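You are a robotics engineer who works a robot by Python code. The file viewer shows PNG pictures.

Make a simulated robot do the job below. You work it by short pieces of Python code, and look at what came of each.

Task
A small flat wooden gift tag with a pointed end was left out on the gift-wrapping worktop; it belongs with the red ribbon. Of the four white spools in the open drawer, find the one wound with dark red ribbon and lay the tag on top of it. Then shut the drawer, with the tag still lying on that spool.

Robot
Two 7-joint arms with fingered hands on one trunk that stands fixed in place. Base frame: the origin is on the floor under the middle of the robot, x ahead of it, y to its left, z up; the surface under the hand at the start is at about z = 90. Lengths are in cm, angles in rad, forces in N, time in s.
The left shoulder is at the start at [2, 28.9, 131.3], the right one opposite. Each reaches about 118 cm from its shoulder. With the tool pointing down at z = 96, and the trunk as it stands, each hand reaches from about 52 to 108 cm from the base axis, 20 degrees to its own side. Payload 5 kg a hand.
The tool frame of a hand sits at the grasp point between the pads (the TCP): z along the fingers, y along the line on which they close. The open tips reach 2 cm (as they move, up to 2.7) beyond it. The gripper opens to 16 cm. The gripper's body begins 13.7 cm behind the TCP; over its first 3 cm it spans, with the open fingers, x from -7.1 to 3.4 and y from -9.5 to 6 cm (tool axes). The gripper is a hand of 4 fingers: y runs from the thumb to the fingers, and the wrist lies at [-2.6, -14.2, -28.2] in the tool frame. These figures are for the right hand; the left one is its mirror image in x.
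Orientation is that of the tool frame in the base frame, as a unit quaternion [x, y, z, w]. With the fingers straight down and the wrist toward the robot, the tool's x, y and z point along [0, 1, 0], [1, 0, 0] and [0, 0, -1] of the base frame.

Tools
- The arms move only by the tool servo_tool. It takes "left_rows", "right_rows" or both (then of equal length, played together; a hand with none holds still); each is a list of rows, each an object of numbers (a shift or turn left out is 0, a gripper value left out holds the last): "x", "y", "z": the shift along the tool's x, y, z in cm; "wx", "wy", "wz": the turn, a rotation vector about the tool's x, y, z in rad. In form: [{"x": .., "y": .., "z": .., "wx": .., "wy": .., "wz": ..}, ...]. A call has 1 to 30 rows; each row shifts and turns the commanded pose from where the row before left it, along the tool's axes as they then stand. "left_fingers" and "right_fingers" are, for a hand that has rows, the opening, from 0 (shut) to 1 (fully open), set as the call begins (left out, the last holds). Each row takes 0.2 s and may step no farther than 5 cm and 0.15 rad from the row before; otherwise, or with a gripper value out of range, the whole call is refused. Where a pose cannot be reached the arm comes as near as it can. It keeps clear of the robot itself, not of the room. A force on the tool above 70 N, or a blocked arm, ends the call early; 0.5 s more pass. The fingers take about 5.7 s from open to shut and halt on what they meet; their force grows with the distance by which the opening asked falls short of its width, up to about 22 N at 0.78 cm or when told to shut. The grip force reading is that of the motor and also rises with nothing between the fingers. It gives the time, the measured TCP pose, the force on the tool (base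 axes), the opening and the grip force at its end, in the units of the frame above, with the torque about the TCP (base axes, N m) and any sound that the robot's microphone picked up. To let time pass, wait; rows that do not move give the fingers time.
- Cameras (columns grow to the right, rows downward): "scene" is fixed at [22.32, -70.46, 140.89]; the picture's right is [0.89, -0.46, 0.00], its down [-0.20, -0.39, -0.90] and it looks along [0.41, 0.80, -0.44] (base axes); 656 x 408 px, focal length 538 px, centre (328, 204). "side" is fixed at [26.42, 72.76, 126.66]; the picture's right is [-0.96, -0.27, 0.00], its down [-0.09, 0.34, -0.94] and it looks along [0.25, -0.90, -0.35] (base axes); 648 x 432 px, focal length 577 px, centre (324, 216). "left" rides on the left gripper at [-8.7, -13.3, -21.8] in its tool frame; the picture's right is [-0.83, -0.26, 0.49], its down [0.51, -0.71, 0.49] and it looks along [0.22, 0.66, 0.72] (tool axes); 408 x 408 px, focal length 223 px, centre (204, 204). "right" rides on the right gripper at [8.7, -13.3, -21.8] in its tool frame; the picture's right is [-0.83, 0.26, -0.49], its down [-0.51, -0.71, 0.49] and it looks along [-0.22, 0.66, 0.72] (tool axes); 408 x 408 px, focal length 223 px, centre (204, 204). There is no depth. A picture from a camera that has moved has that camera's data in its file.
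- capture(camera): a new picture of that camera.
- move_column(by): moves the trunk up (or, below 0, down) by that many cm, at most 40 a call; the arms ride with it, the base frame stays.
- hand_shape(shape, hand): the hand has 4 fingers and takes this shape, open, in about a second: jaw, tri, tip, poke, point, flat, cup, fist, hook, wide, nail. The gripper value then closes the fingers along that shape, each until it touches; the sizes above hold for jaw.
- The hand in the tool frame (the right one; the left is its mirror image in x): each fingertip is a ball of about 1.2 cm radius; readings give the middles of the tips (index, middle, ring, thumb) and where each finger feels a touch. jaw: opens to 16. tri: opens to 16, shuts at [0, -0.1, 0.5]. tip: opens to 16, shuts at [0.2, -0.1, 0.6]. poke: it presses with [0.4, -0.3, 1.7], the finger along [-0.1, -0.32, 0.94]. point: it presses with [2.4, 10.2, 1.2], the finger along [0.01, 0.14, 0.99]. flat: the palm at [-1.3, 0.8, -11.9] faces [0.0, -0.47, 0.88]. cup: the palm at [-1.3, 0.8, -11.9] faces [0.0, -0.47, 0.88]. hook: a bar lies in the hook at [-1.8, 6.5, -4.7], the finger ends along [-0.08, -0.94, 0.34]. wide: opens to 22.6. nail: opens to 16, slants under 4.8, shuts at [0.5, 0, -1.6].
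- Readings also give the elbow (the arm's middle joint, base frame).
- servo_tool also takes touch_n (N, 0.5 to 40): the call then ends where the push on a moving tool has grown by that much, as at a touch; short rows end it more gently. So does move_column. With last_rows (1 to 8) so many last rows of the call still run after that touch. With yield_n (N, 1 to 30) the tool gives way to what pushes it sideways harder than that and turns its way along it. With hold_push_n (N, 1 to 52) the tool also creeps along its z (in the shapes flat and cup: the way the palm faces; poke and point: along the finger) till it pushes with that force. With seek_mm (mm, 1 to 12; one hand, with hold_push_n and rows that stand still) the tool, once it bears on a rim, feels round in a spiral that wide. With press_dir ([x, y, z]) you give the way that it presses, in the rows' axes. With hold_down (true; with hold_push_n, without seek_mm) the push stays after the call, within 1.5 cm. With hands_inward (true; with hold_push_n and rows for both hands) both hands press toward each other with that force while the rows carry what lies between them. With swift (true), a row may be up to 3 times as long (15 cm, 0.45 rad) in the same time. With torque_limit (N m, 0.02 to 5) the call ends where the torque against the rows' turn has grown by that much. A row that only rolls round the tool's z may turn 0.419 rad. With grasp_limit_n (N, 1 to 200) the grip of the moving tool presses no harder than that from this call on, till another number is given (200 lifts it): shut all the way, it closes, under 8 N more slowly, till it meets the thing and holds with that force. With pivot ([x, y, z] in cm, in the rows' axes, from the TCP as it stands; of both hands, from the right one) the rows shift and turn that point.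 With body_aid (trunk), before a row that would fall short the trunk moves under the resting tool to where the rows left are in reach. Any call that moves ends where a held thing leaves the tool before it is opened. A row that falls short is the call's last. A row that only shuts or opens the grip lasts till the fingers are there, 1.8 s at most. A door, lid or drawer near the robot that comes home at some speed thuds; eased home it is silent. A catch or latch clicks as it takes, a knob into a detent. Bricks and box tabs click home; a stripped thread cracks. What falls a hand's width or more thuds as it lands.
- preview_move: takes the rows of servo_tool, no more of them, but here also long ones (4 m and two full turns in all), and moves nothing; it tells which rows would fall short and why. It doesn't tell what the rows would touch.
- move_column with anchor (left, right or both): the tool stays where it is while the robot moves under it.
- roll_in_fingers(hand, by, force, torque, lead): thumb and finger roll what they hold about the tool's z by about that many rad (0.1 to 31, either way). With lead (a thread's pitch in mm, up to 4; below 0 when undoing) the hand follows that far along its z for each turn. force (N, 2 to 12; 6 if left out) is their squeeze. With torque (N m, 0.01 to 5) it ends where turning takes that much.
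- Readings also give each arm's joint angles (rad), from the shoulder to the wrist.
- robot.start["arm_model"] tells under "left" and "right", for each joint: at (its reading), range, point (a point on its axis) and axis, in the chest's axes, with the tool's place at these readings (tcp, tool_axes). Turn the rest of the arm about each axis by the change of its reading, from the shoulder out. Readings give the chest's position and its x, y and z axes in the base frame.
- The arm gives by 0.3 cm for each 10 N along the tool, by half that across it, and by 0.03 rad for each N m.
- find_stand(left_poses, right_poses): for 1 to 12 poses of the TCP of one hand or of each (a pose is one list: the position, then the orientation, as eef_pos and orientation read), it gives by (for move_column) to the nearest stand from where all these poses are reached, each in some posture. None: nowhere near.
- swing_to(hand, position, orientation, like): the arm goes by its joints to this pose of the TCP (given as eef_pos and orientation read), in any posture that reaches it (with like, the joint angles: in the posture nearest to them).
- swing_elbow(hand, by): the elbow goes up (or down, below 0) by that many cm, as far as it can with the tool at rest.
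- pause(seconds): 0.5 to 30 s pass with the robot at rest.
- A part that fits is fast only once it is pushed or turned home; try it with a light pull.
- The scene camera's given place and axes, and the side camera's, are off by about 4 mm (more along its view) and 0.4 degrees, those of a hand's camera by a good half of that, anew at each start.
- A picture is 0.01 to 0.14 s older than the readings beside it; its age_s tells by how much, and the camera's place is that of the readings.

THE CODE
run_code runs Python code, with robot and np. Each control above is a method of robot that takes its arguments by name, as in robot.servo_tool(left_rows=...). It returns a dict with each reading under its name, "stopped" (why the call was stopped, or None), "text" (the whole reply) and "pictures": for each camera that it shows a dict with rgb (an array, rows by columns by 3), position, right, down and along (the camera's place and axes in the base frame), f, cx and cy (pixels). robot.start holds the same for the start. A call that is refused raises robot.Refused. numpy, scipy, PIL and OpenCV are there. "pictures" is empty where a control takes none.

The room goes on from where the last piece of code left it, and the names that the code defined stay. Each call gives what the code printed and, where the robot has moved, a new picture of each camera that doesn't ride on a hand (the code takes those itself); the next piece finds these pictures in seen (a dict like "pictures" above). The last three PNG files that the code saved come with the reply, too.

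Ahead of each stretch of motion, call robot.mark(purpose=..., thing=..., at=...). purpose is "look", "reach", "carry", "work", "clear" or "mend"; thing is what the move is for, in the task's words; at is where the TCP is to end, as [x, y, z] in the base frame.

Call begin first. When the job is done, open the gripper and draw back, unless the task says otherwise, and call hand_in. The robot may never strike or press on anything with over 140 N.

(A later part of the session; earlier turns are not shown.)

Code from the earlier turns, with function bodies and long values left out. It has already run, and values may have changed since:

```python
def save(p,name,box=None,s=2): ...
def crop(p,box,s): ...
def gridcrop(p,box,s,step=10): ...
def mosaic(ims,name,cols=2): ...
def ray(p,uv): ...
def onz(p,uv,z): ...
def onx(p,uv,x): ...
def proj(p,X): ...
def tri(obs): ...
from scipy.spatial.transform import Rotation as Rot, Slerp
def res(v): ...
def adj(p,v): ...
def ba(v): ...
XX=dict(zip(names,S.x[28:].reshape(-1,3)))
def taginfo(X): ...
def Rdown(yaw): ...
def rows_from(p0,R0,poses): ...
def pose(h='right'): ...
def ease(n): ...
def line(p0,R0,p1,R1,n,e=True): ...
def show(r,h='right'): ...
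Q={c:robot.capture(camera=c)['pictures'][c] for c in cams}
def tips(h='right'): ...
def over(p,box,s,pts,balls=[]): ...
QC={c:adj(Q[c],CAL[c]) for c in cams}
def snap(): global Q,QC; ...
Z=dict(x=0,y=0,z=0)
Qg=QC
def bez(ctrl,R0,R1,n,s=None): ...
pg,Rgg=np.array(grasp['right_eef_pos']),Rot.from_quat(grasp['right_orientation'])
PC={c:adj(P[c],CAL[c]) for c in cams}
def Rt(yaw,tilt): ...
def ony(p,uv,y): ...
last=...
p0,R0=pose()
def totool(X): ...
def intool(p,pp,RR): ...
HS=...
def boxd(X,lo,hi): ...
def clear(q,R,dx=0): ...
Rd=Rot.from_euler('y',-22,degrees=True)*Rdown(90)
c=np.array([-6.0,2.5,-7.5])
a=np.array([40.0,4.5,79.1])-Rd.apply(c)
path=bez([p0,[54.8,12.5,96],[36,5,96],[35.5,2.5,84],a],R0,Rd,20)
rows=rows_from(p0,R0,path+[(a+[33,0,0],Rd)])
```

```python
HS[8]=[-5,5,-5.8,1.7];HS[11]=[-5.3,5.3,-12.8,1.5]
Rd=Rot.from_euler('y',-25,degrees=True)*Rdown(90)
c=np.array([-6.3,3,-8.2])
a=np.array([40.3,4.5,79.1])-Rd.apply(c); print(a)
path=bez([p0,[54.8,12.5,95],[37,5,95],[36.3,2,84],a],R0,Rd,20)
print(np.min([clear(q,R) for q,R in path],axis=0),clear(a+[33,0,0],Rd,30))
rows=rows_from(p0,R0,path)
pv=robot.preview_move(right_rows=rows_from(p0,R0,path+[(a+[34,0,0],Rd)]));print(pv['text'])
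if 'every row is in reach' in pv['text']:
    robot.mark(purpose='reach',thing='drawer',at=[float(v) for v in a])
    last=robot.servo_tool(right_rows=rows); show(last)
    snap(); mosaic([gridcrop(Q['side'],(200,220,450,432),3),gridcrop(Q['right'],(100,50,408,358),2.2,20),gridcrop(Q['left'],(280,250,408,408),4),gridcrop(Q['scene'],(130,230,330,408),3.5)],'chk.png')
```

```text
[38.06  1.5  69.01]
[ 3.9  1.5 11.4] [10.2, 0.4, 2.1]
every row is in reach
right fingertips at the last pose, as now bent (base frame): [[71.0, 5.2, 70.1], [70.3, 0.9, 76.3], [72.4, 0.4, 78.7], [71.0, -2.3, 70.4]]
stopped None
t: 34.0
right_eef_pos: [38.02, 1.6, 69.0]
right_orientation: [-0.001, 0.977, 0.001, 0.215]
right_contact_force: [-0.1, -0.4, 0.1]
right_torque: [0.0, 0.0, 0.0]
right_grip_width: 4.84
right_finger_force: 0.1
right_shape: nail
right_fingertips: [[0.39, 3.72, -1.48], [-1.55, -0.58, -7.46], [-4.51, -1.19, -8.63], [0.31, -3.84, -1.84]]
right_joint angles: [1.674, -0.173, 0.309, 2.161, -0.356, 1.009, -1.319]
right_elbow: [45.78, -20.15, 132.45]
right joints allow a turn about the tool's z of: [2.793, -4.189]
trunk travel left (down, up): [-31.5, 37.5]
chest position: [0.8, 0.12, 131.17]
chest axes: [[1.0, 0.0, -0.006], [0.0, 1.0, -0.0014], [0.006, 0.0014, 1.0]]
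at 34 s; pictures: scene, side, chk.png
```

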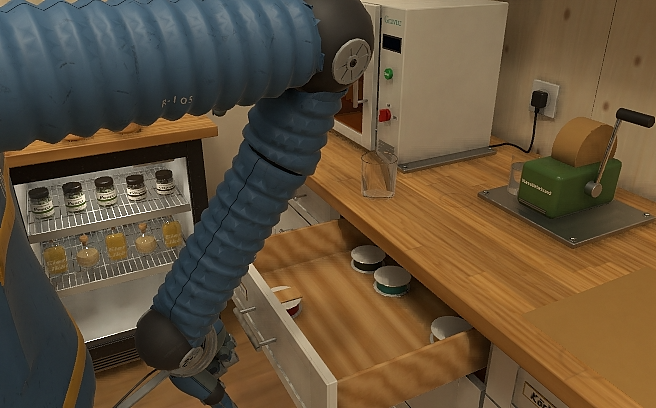

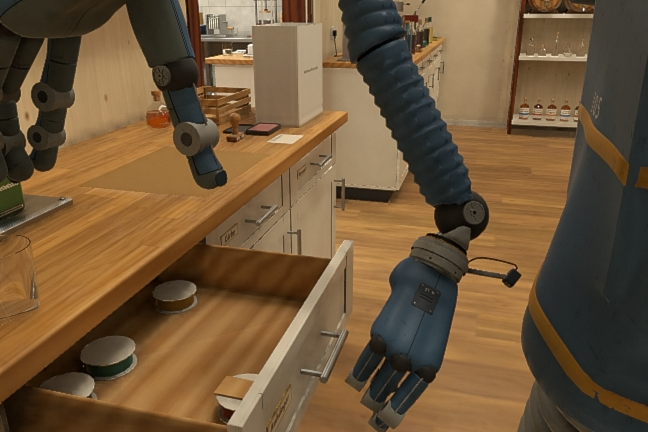

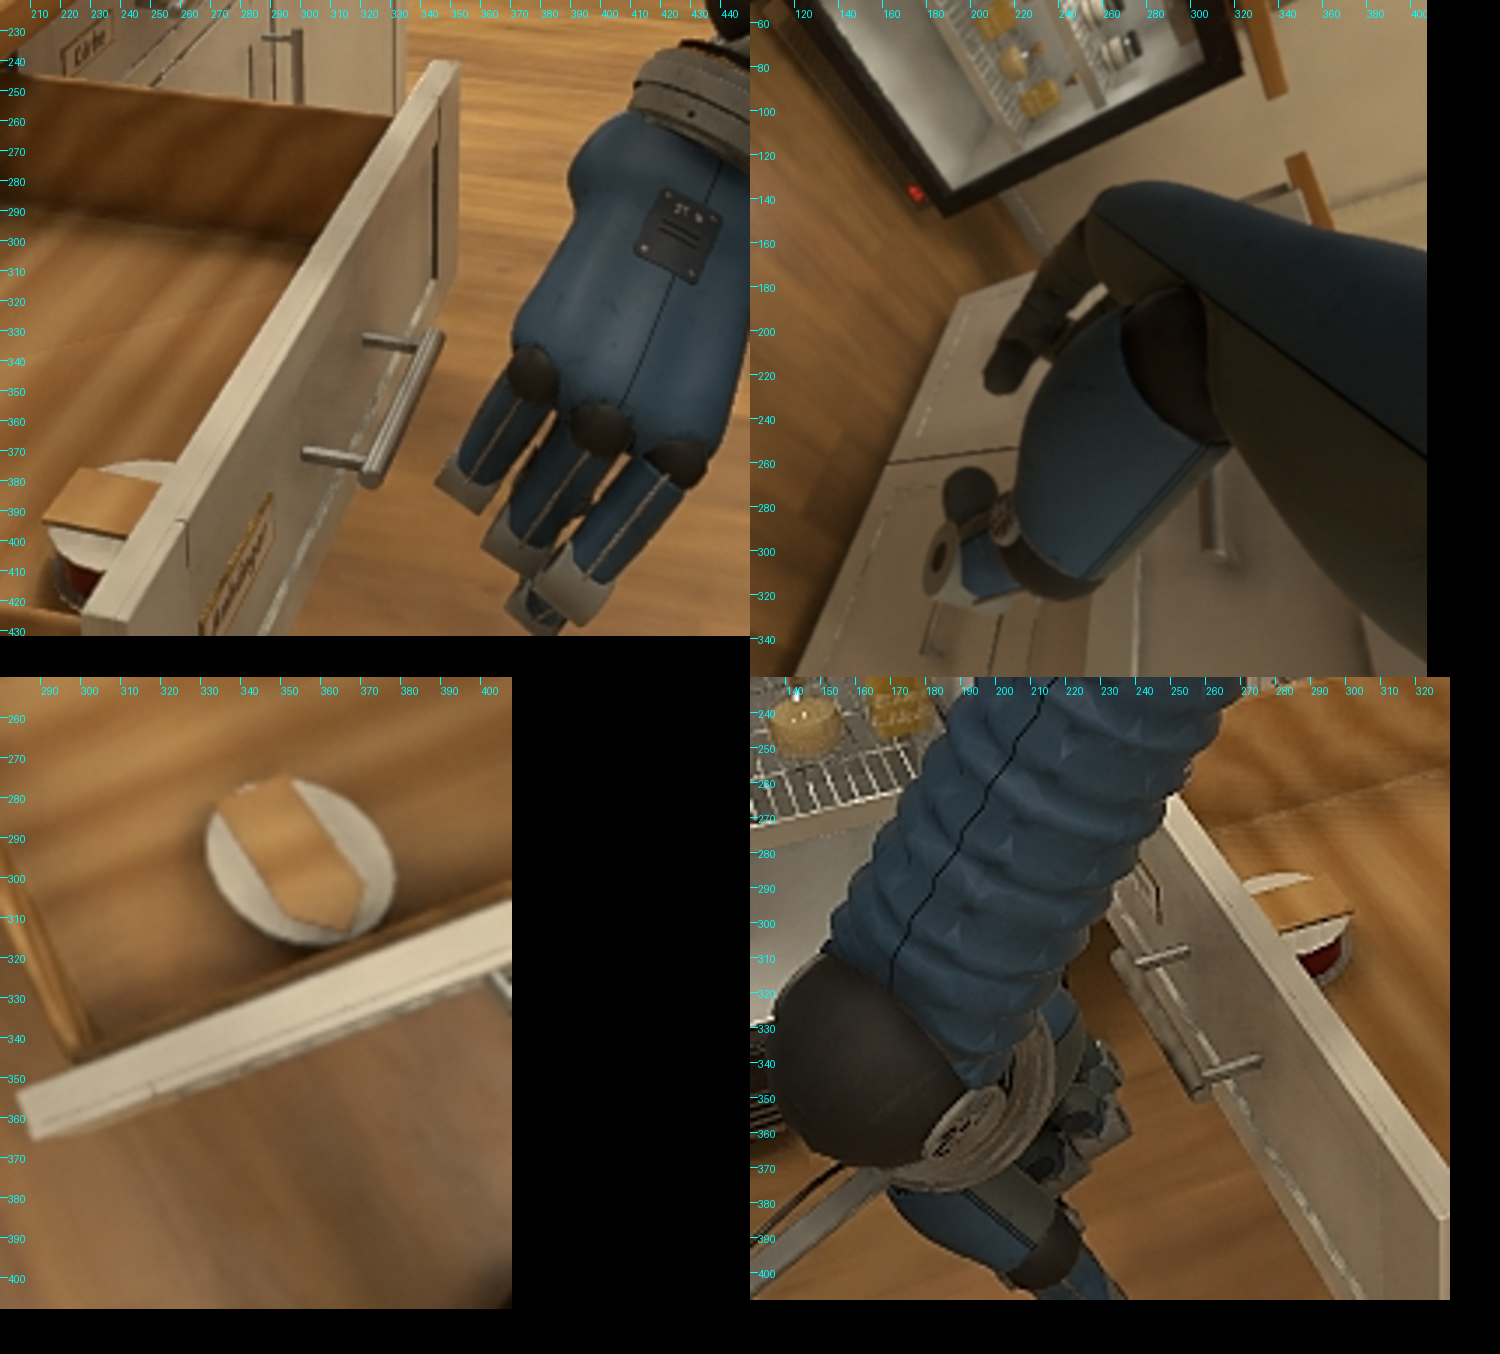

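```python
robot.mark(purpose='work',thing='drawer',at=[71.3,1.5,69.0])
def xrows(steps): 
    return [dict(zip('xyz',map(float,Rd.inv().apply([s,0,0])))) for s in steps]
last=robot.servo_tool(right_rows=xrows([0.5]*10),touch_n=20); show(last)
if last['stopped'] is None and abs(last['right_contact_force'][0])<15:
    last=robot.servo_tool(right_rows=xrows([0.3,0.6,0.9]+[1.2]*11+[0.9,0.6,0.3])); show(last)
snap(); mosaic([gridcrop(Q['side'],(50,200,330,432),2.7),gridcrop(Q['right'],(100,50,408,358),2.2,20),gridcrop(Q['left'],(240,130,408,300),4),gridcrop(Q['scene'],(280,200,480,408),3.3)],'chk.png')
```

```text
stopped None
t: 36.6
right_eef_pos: [42.99, 1.52, 68.87]
right_orientation: [-0.004, 0.976, 0.0, 0.219]
right_contact_force: [-3.3, -0.2, -0.8]
right_torque: [0.03, -0.24, 0.12]
right_grip_width: 4.83
right_finger_force: 0.2
right_shape: nail
right_fingertips: [[0.39, 3.72, -1.48], [-1.55, -0.58, -7.46], [-4.52, -1.07, -8.6], [0.32, -3.74, -1.74]]
right_touch: [-, -, [-6.62, 4.16, -7.65], -]
right_joint angles: [1.71, -0.145, 0.3, 2.08, -0.414, 0.897, -1.267]
right_elbow: [46.28, -21.65, 133.95]
right joints allow a turn about the tool's z of: [2.793, -4.189]
trunk travel left (down, up): [-31.5, 37.5]
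chest position: [0.81, 0.11, 131.17]
chest axes: [[1.0, 0.0, -0.006], [0.0, 1.0, -0.0013], [0.006, 0.0013, 1.0]]
stopped None
t: 40.6
right_eef_pos: [59.66, 1.3, 68.89]
right_orientation: [-0.001, 0.976, -0.001, 0.218]
right_contact_force: [-2.7, 1.0, -0.9]
right_torque: [-0.12, -0.26, 0.13]
right_grip_width: 4.83
right_finger_force: 0.1
right_shape: nail
right_fingertips: [[0.39, 3.72, -1.48], [-1.55, -0.58, -7.46], [-4.52, -1.07, -8.6], [0.32, -3.74, -1.74]]
right_touch: [-, -, [-6.63, 4.1, -7.79], -]
right_joint angles: [1.714, -0.002, 0.365, 1.721, -0.66, 0.492, -1.084]
right_elbow: [46.66, -27.43, 134.43]
right joints allow a turn about the tool's z of: [6.283, -3.84]
trunk travel left (down, up): [-31.5, 37.5]
chest position: [0.8, 0.24, 131.24]
chest axes: [[1.0, 0.0, -0.0066], [0.0, 1.0, -0.0012], [0.0066, 0.0012, 1.0]]
at 41 s; pictures: scene, side, chk.png
```

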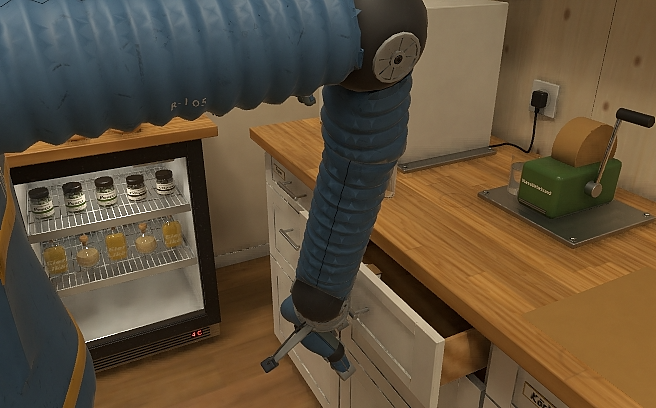

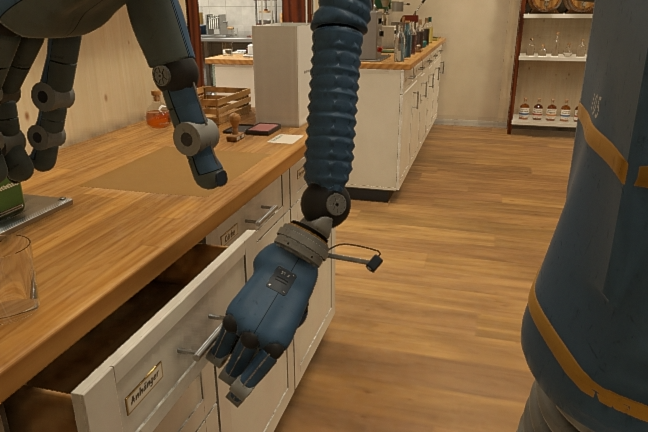

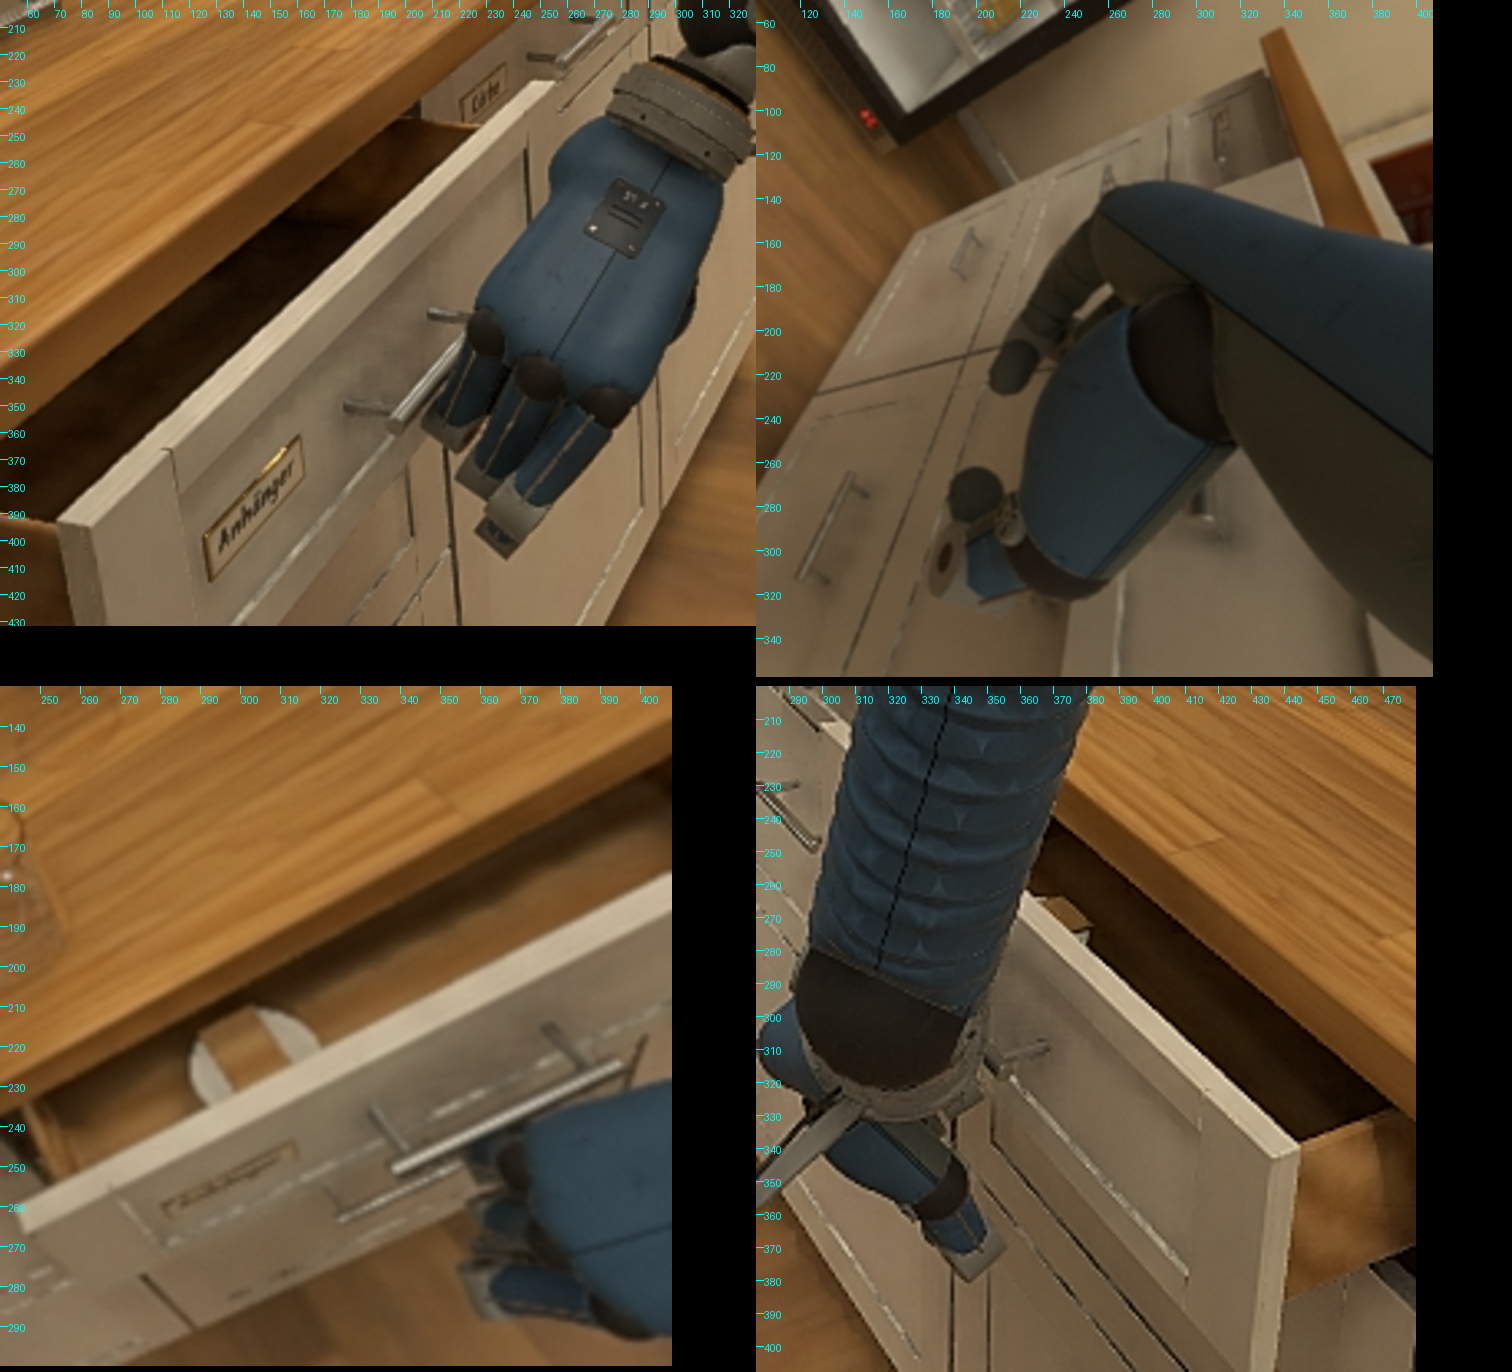

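```python
print('lower handle',onx(QC['right'],(144,265),73.9),onx(QC['right'],(120,312),73.9))
last=robot.servo_tool(right_rows=xrows([0.3]+[0.5]*18+[0.4,0.3]+[0.25]*8),touch_n=6); show(last)
snap(); mosaic([gridcrop(Q['side'],(0,200,280,432),2.7),gridcrop(Q['right'],(100,50,408,358),2.2,20),gridcrop(Q['left'],(210,130,408,300),3.7),gridcrop(Q['scene'],(320,200,520,408),3.3)],'chk.png')
```

```text
lower handle [73.9  10.66 36.7 ] [73.9  -1.17 36.41]
stopped stopped in row 29 (right hand): the force on the tool changed by as much as was asked; the commanded pose now lies on the row's line, as far along as the tool got
t: 47.0
right_eef_pos: [71.26, 1.0, 68.84]
right_orientation: [-0.006, 0.974, -0.004, 0.227]
right_contact_force: [-4.7, 0.4, -2.1]
right_torque: [-0.15, -0.41, 0.22]
right_grip_width: 4.83
right_finger_force: 0.0
right_shape: nail
right_fingertips: [[0.39, 3.72, -1.48], [-1.55, -0.58, -7.46], [-4.44, -1.12, -8.74], [0.32, -3.74, -1.74]]
right_touch: [-, -, [-6.49, 4.15, -7.93], -]
right_joint angles: [1.585, 0.145, 0.586, 1.4, -1.009, 0.159, -0.941]
right_elbow: [46.54, -33.54, 128.93]
right joints allow a turn about the tool's z of: [6.283, -2.793]
trunk travel left (down, up): [-31.5, 37.5]
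chest position: [0.97, 0.18, 131.29]
chest axes: [[1.0, -0.0002, -0.0073], [0.0002, 1.0, -0.0009], [0.0073, 0.0009, 1.0]]
heard: thud
stopped in row 29 (right hand): the force on the tool changed by as much as was asked; the commanded pose now lies on the row's line, as far along as the tool got
at 47 s; pictures: scene, side, chk.png
```

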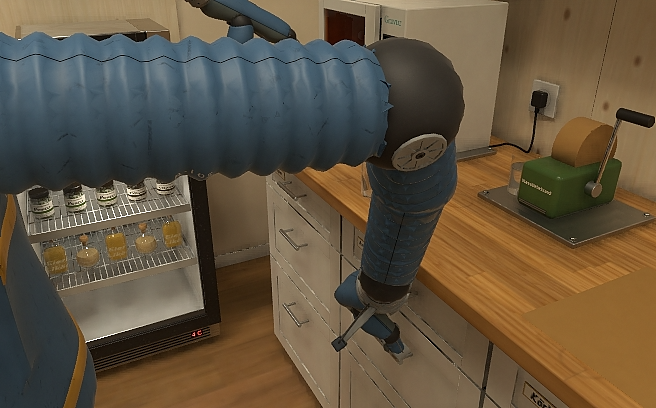

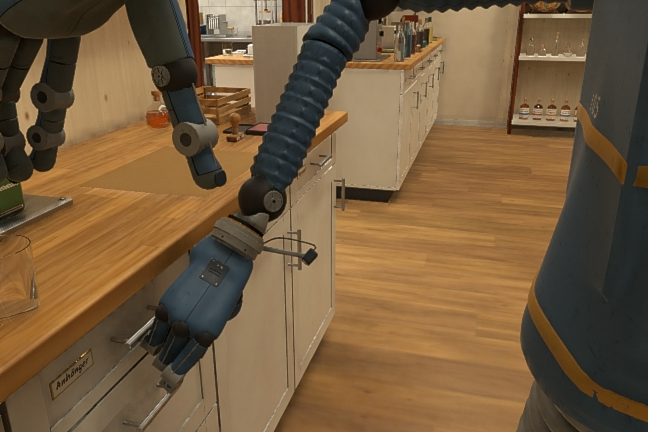

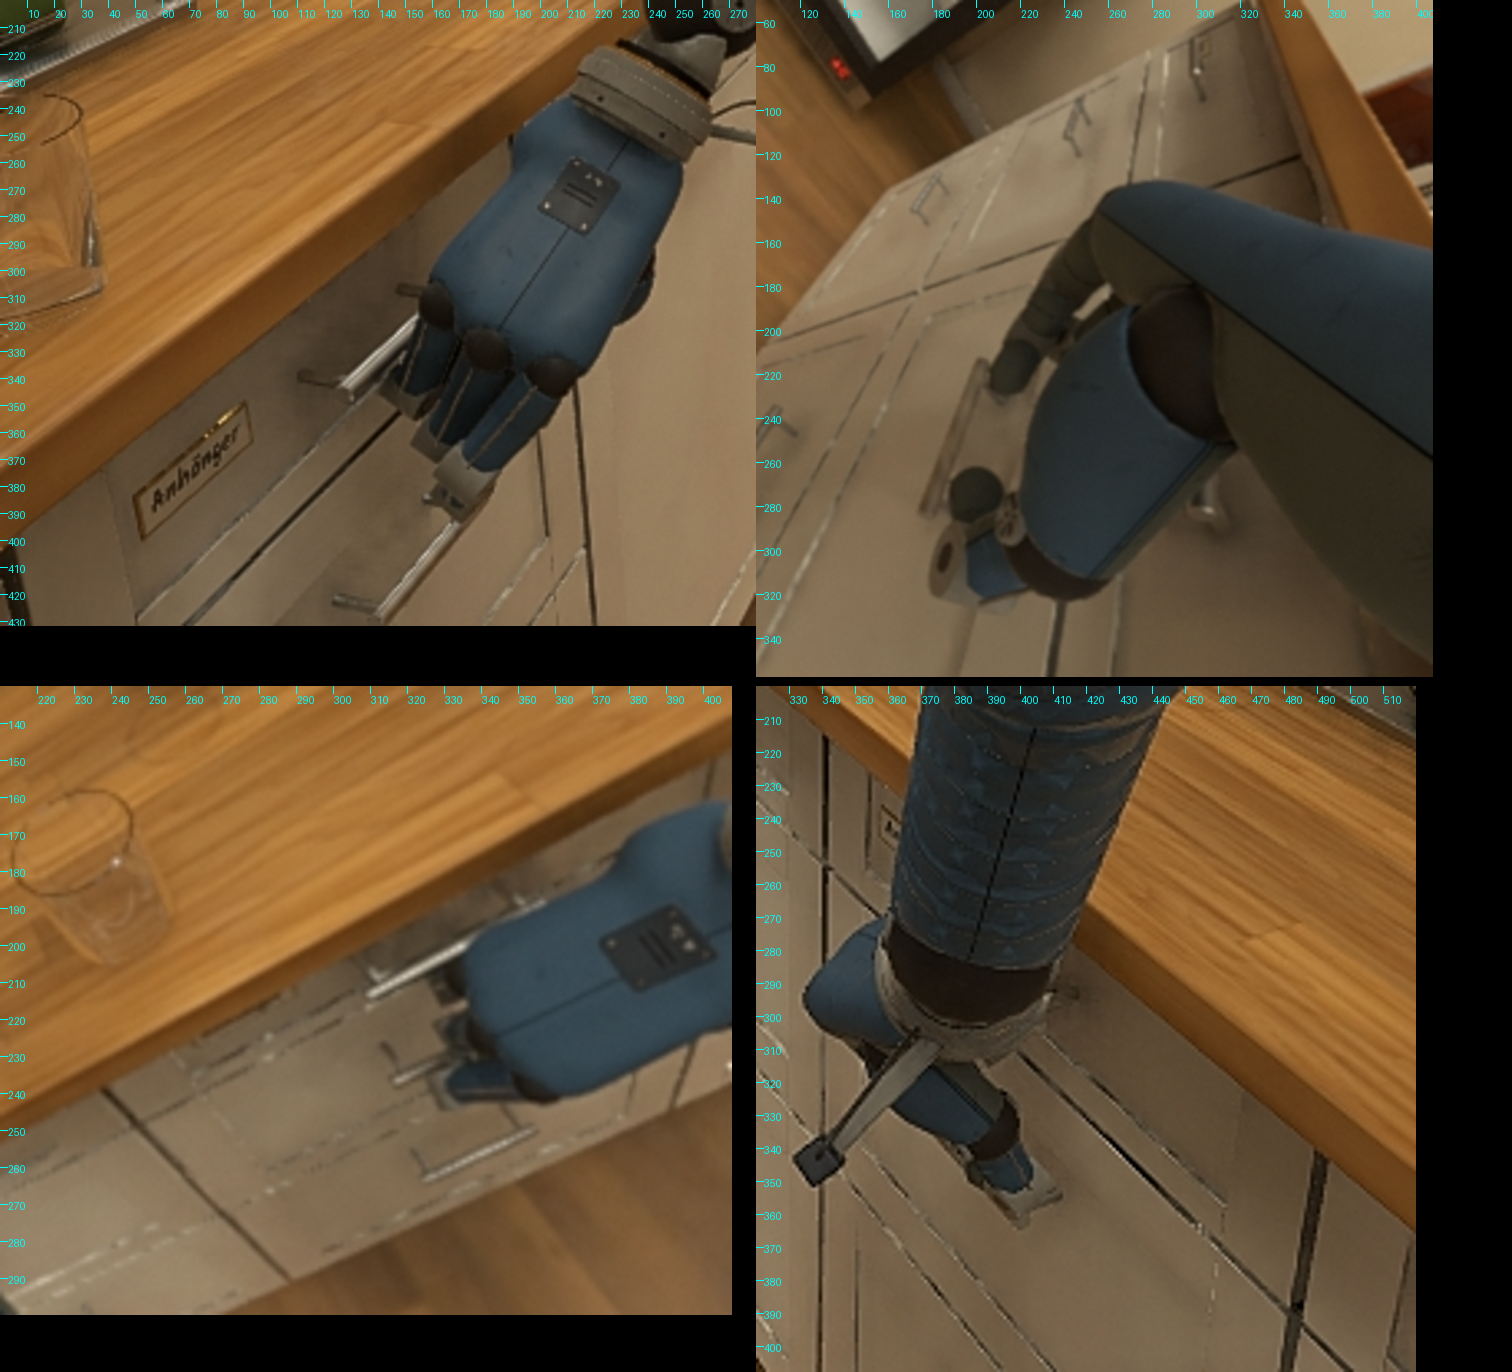

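```python
p0,R0=pose()
e=np.array([54,-3,82.0]); Re=Rot.from_euler('y',-10,degrees=True)*Rdown(85)
robot.mark(purpose='clear',thing='drawer',at=[float(v) for v in e])
path=bez([p0,[59,0.5,69],e],R0,Re,16)
last=robot.servo_tool(right_rows=rows_from(p0,R0,path),right_fingers=1); show(last)
snap(); mosaic([gridcrop(Q['side'],(0,200,280,432),2.7),gridcrop(Q['right'],(100,0,408,308),2.2,20),gridcrop(Q['left'],(210,130,408,300),3.7),gridcrop(Q['scene'],(320,200,520,408),3.3)],'chk.png')
pts=[XX[k]+[30.2,0,0] for k in ('barL','barR','postL','postR')]
mosaic([over(QC['side'],(90,280,200,432),5,pts),over(QC['scene'],(440,320,530,408),8,[])],'flush.png')
```

```text
stopped None
t: 50.5
right_eef_pos: [54.06, -2.56, 82.43]
right_orientation: [0.05, 0.996, 0.007, 0.077]
right_contact_force: [-0.3, 0.8, -0.5]
right_torque: [-0.01, -0.03, 0.02]
right_grip_width: 15.39
right_finger_force: 0.0
right_shape: nail
right_fingertips: [[0.01, 8.85, 0.51], [-1.55, -0.58, -7.46], [-4.44, -1.12, -8.74], [-0.02, -9.25, 0.3]]
right_joint angles: [1.967, 0.264, 0.503, 1.962, -0.792, 0.148, -0.81]
right_elbow: [43.49, -38.96, 145.1]
right joints allow a turn about the tool's z of: [6.283, -3.142]
trunk travel left (down, up): [-31.5, 37.5]
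chest position: [0.91, 0.12, 131.2]
chest axes: [[1.0, 0.0, -0.0066], [0.0, 1.0, -0.0005], [0.0066, 0.0005, 1.0]]
at 51 s; pictures: scene, side, chk.png, flush.png
```

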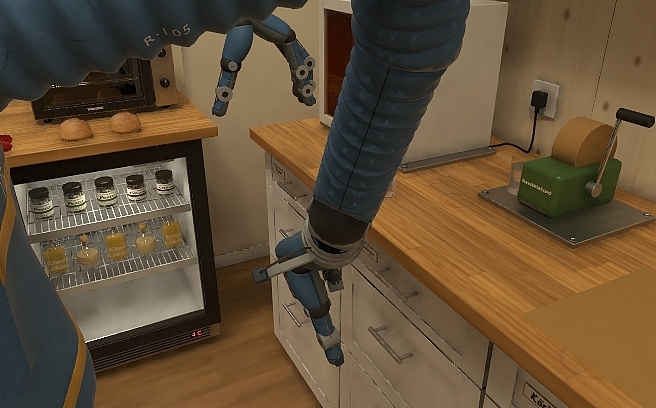

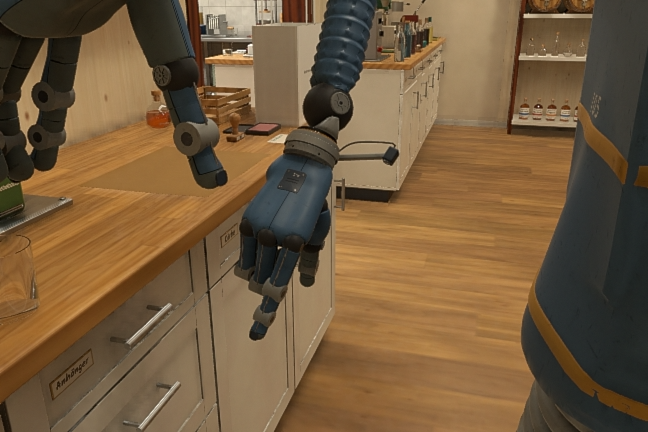

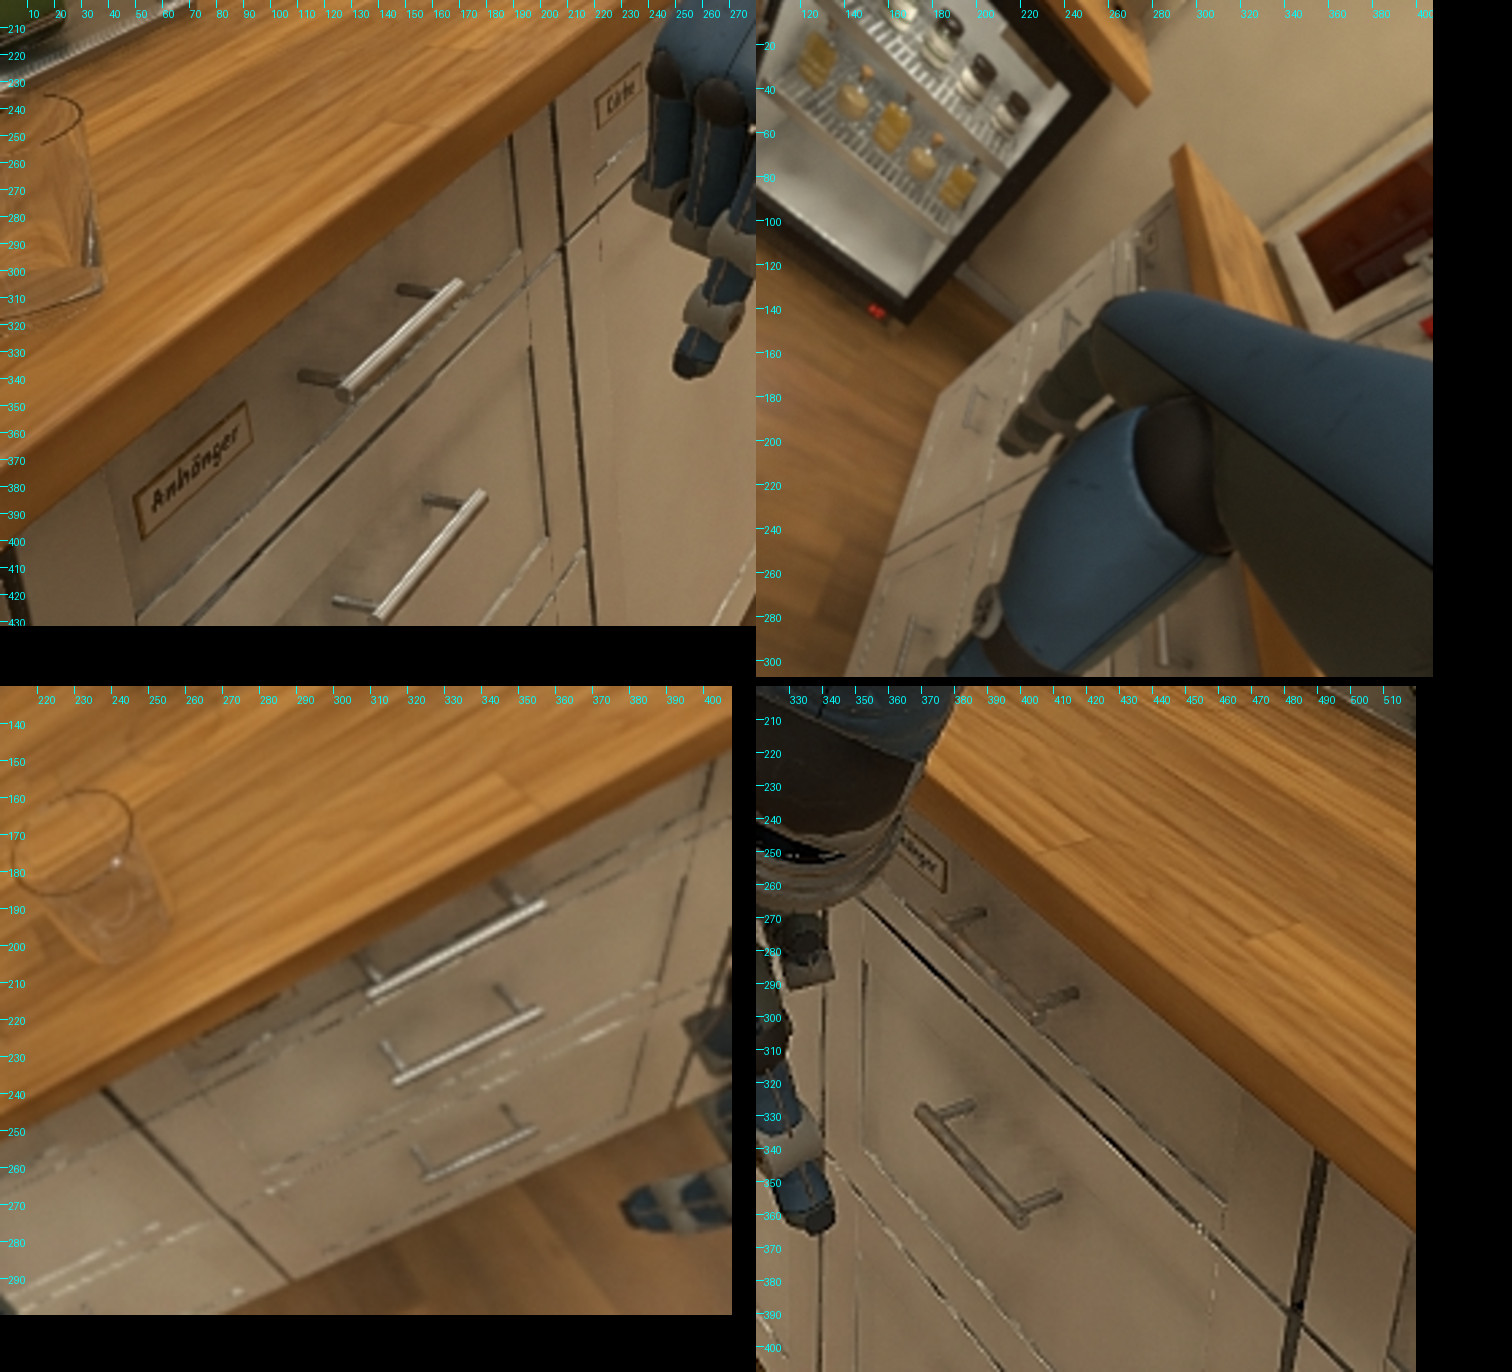

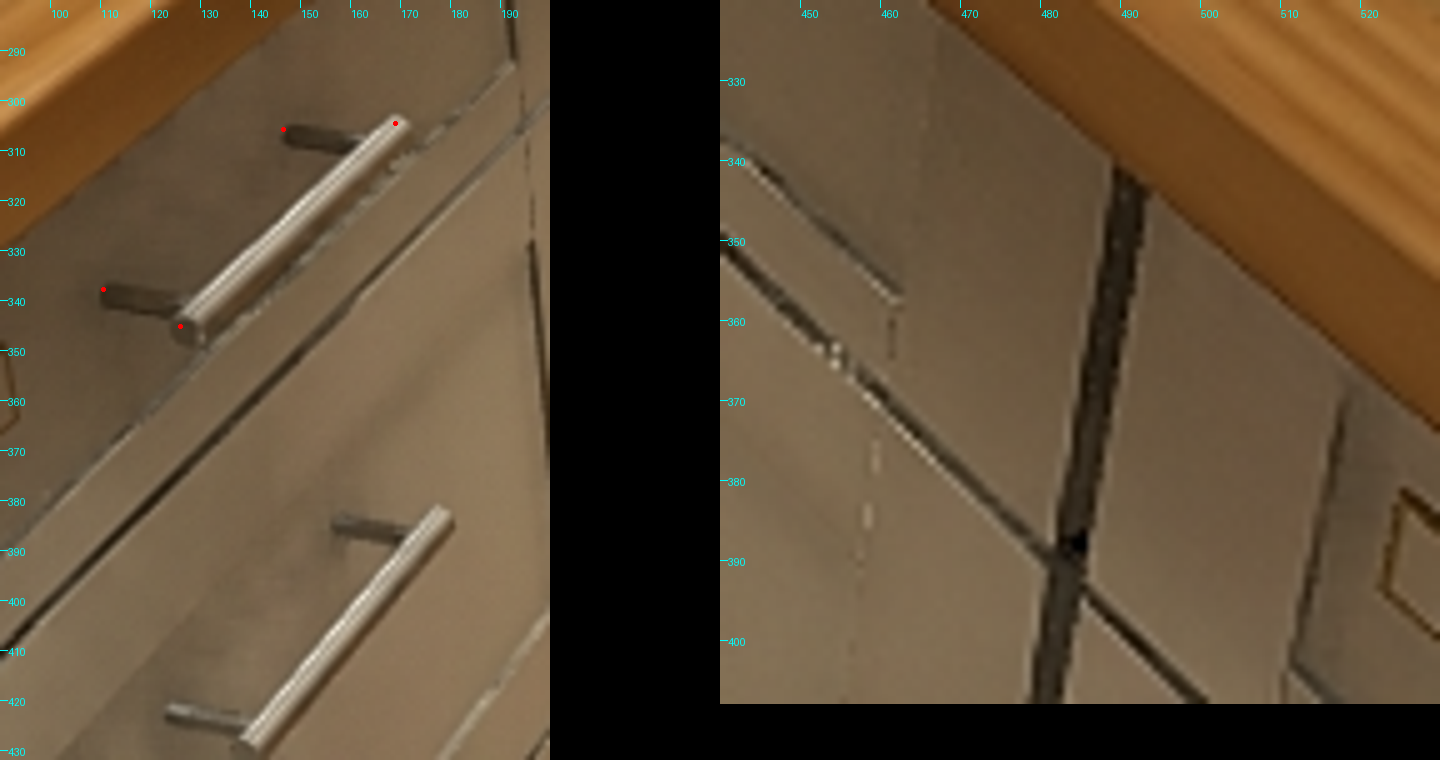

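Request:
hand_in()

```text
Handed in.
```

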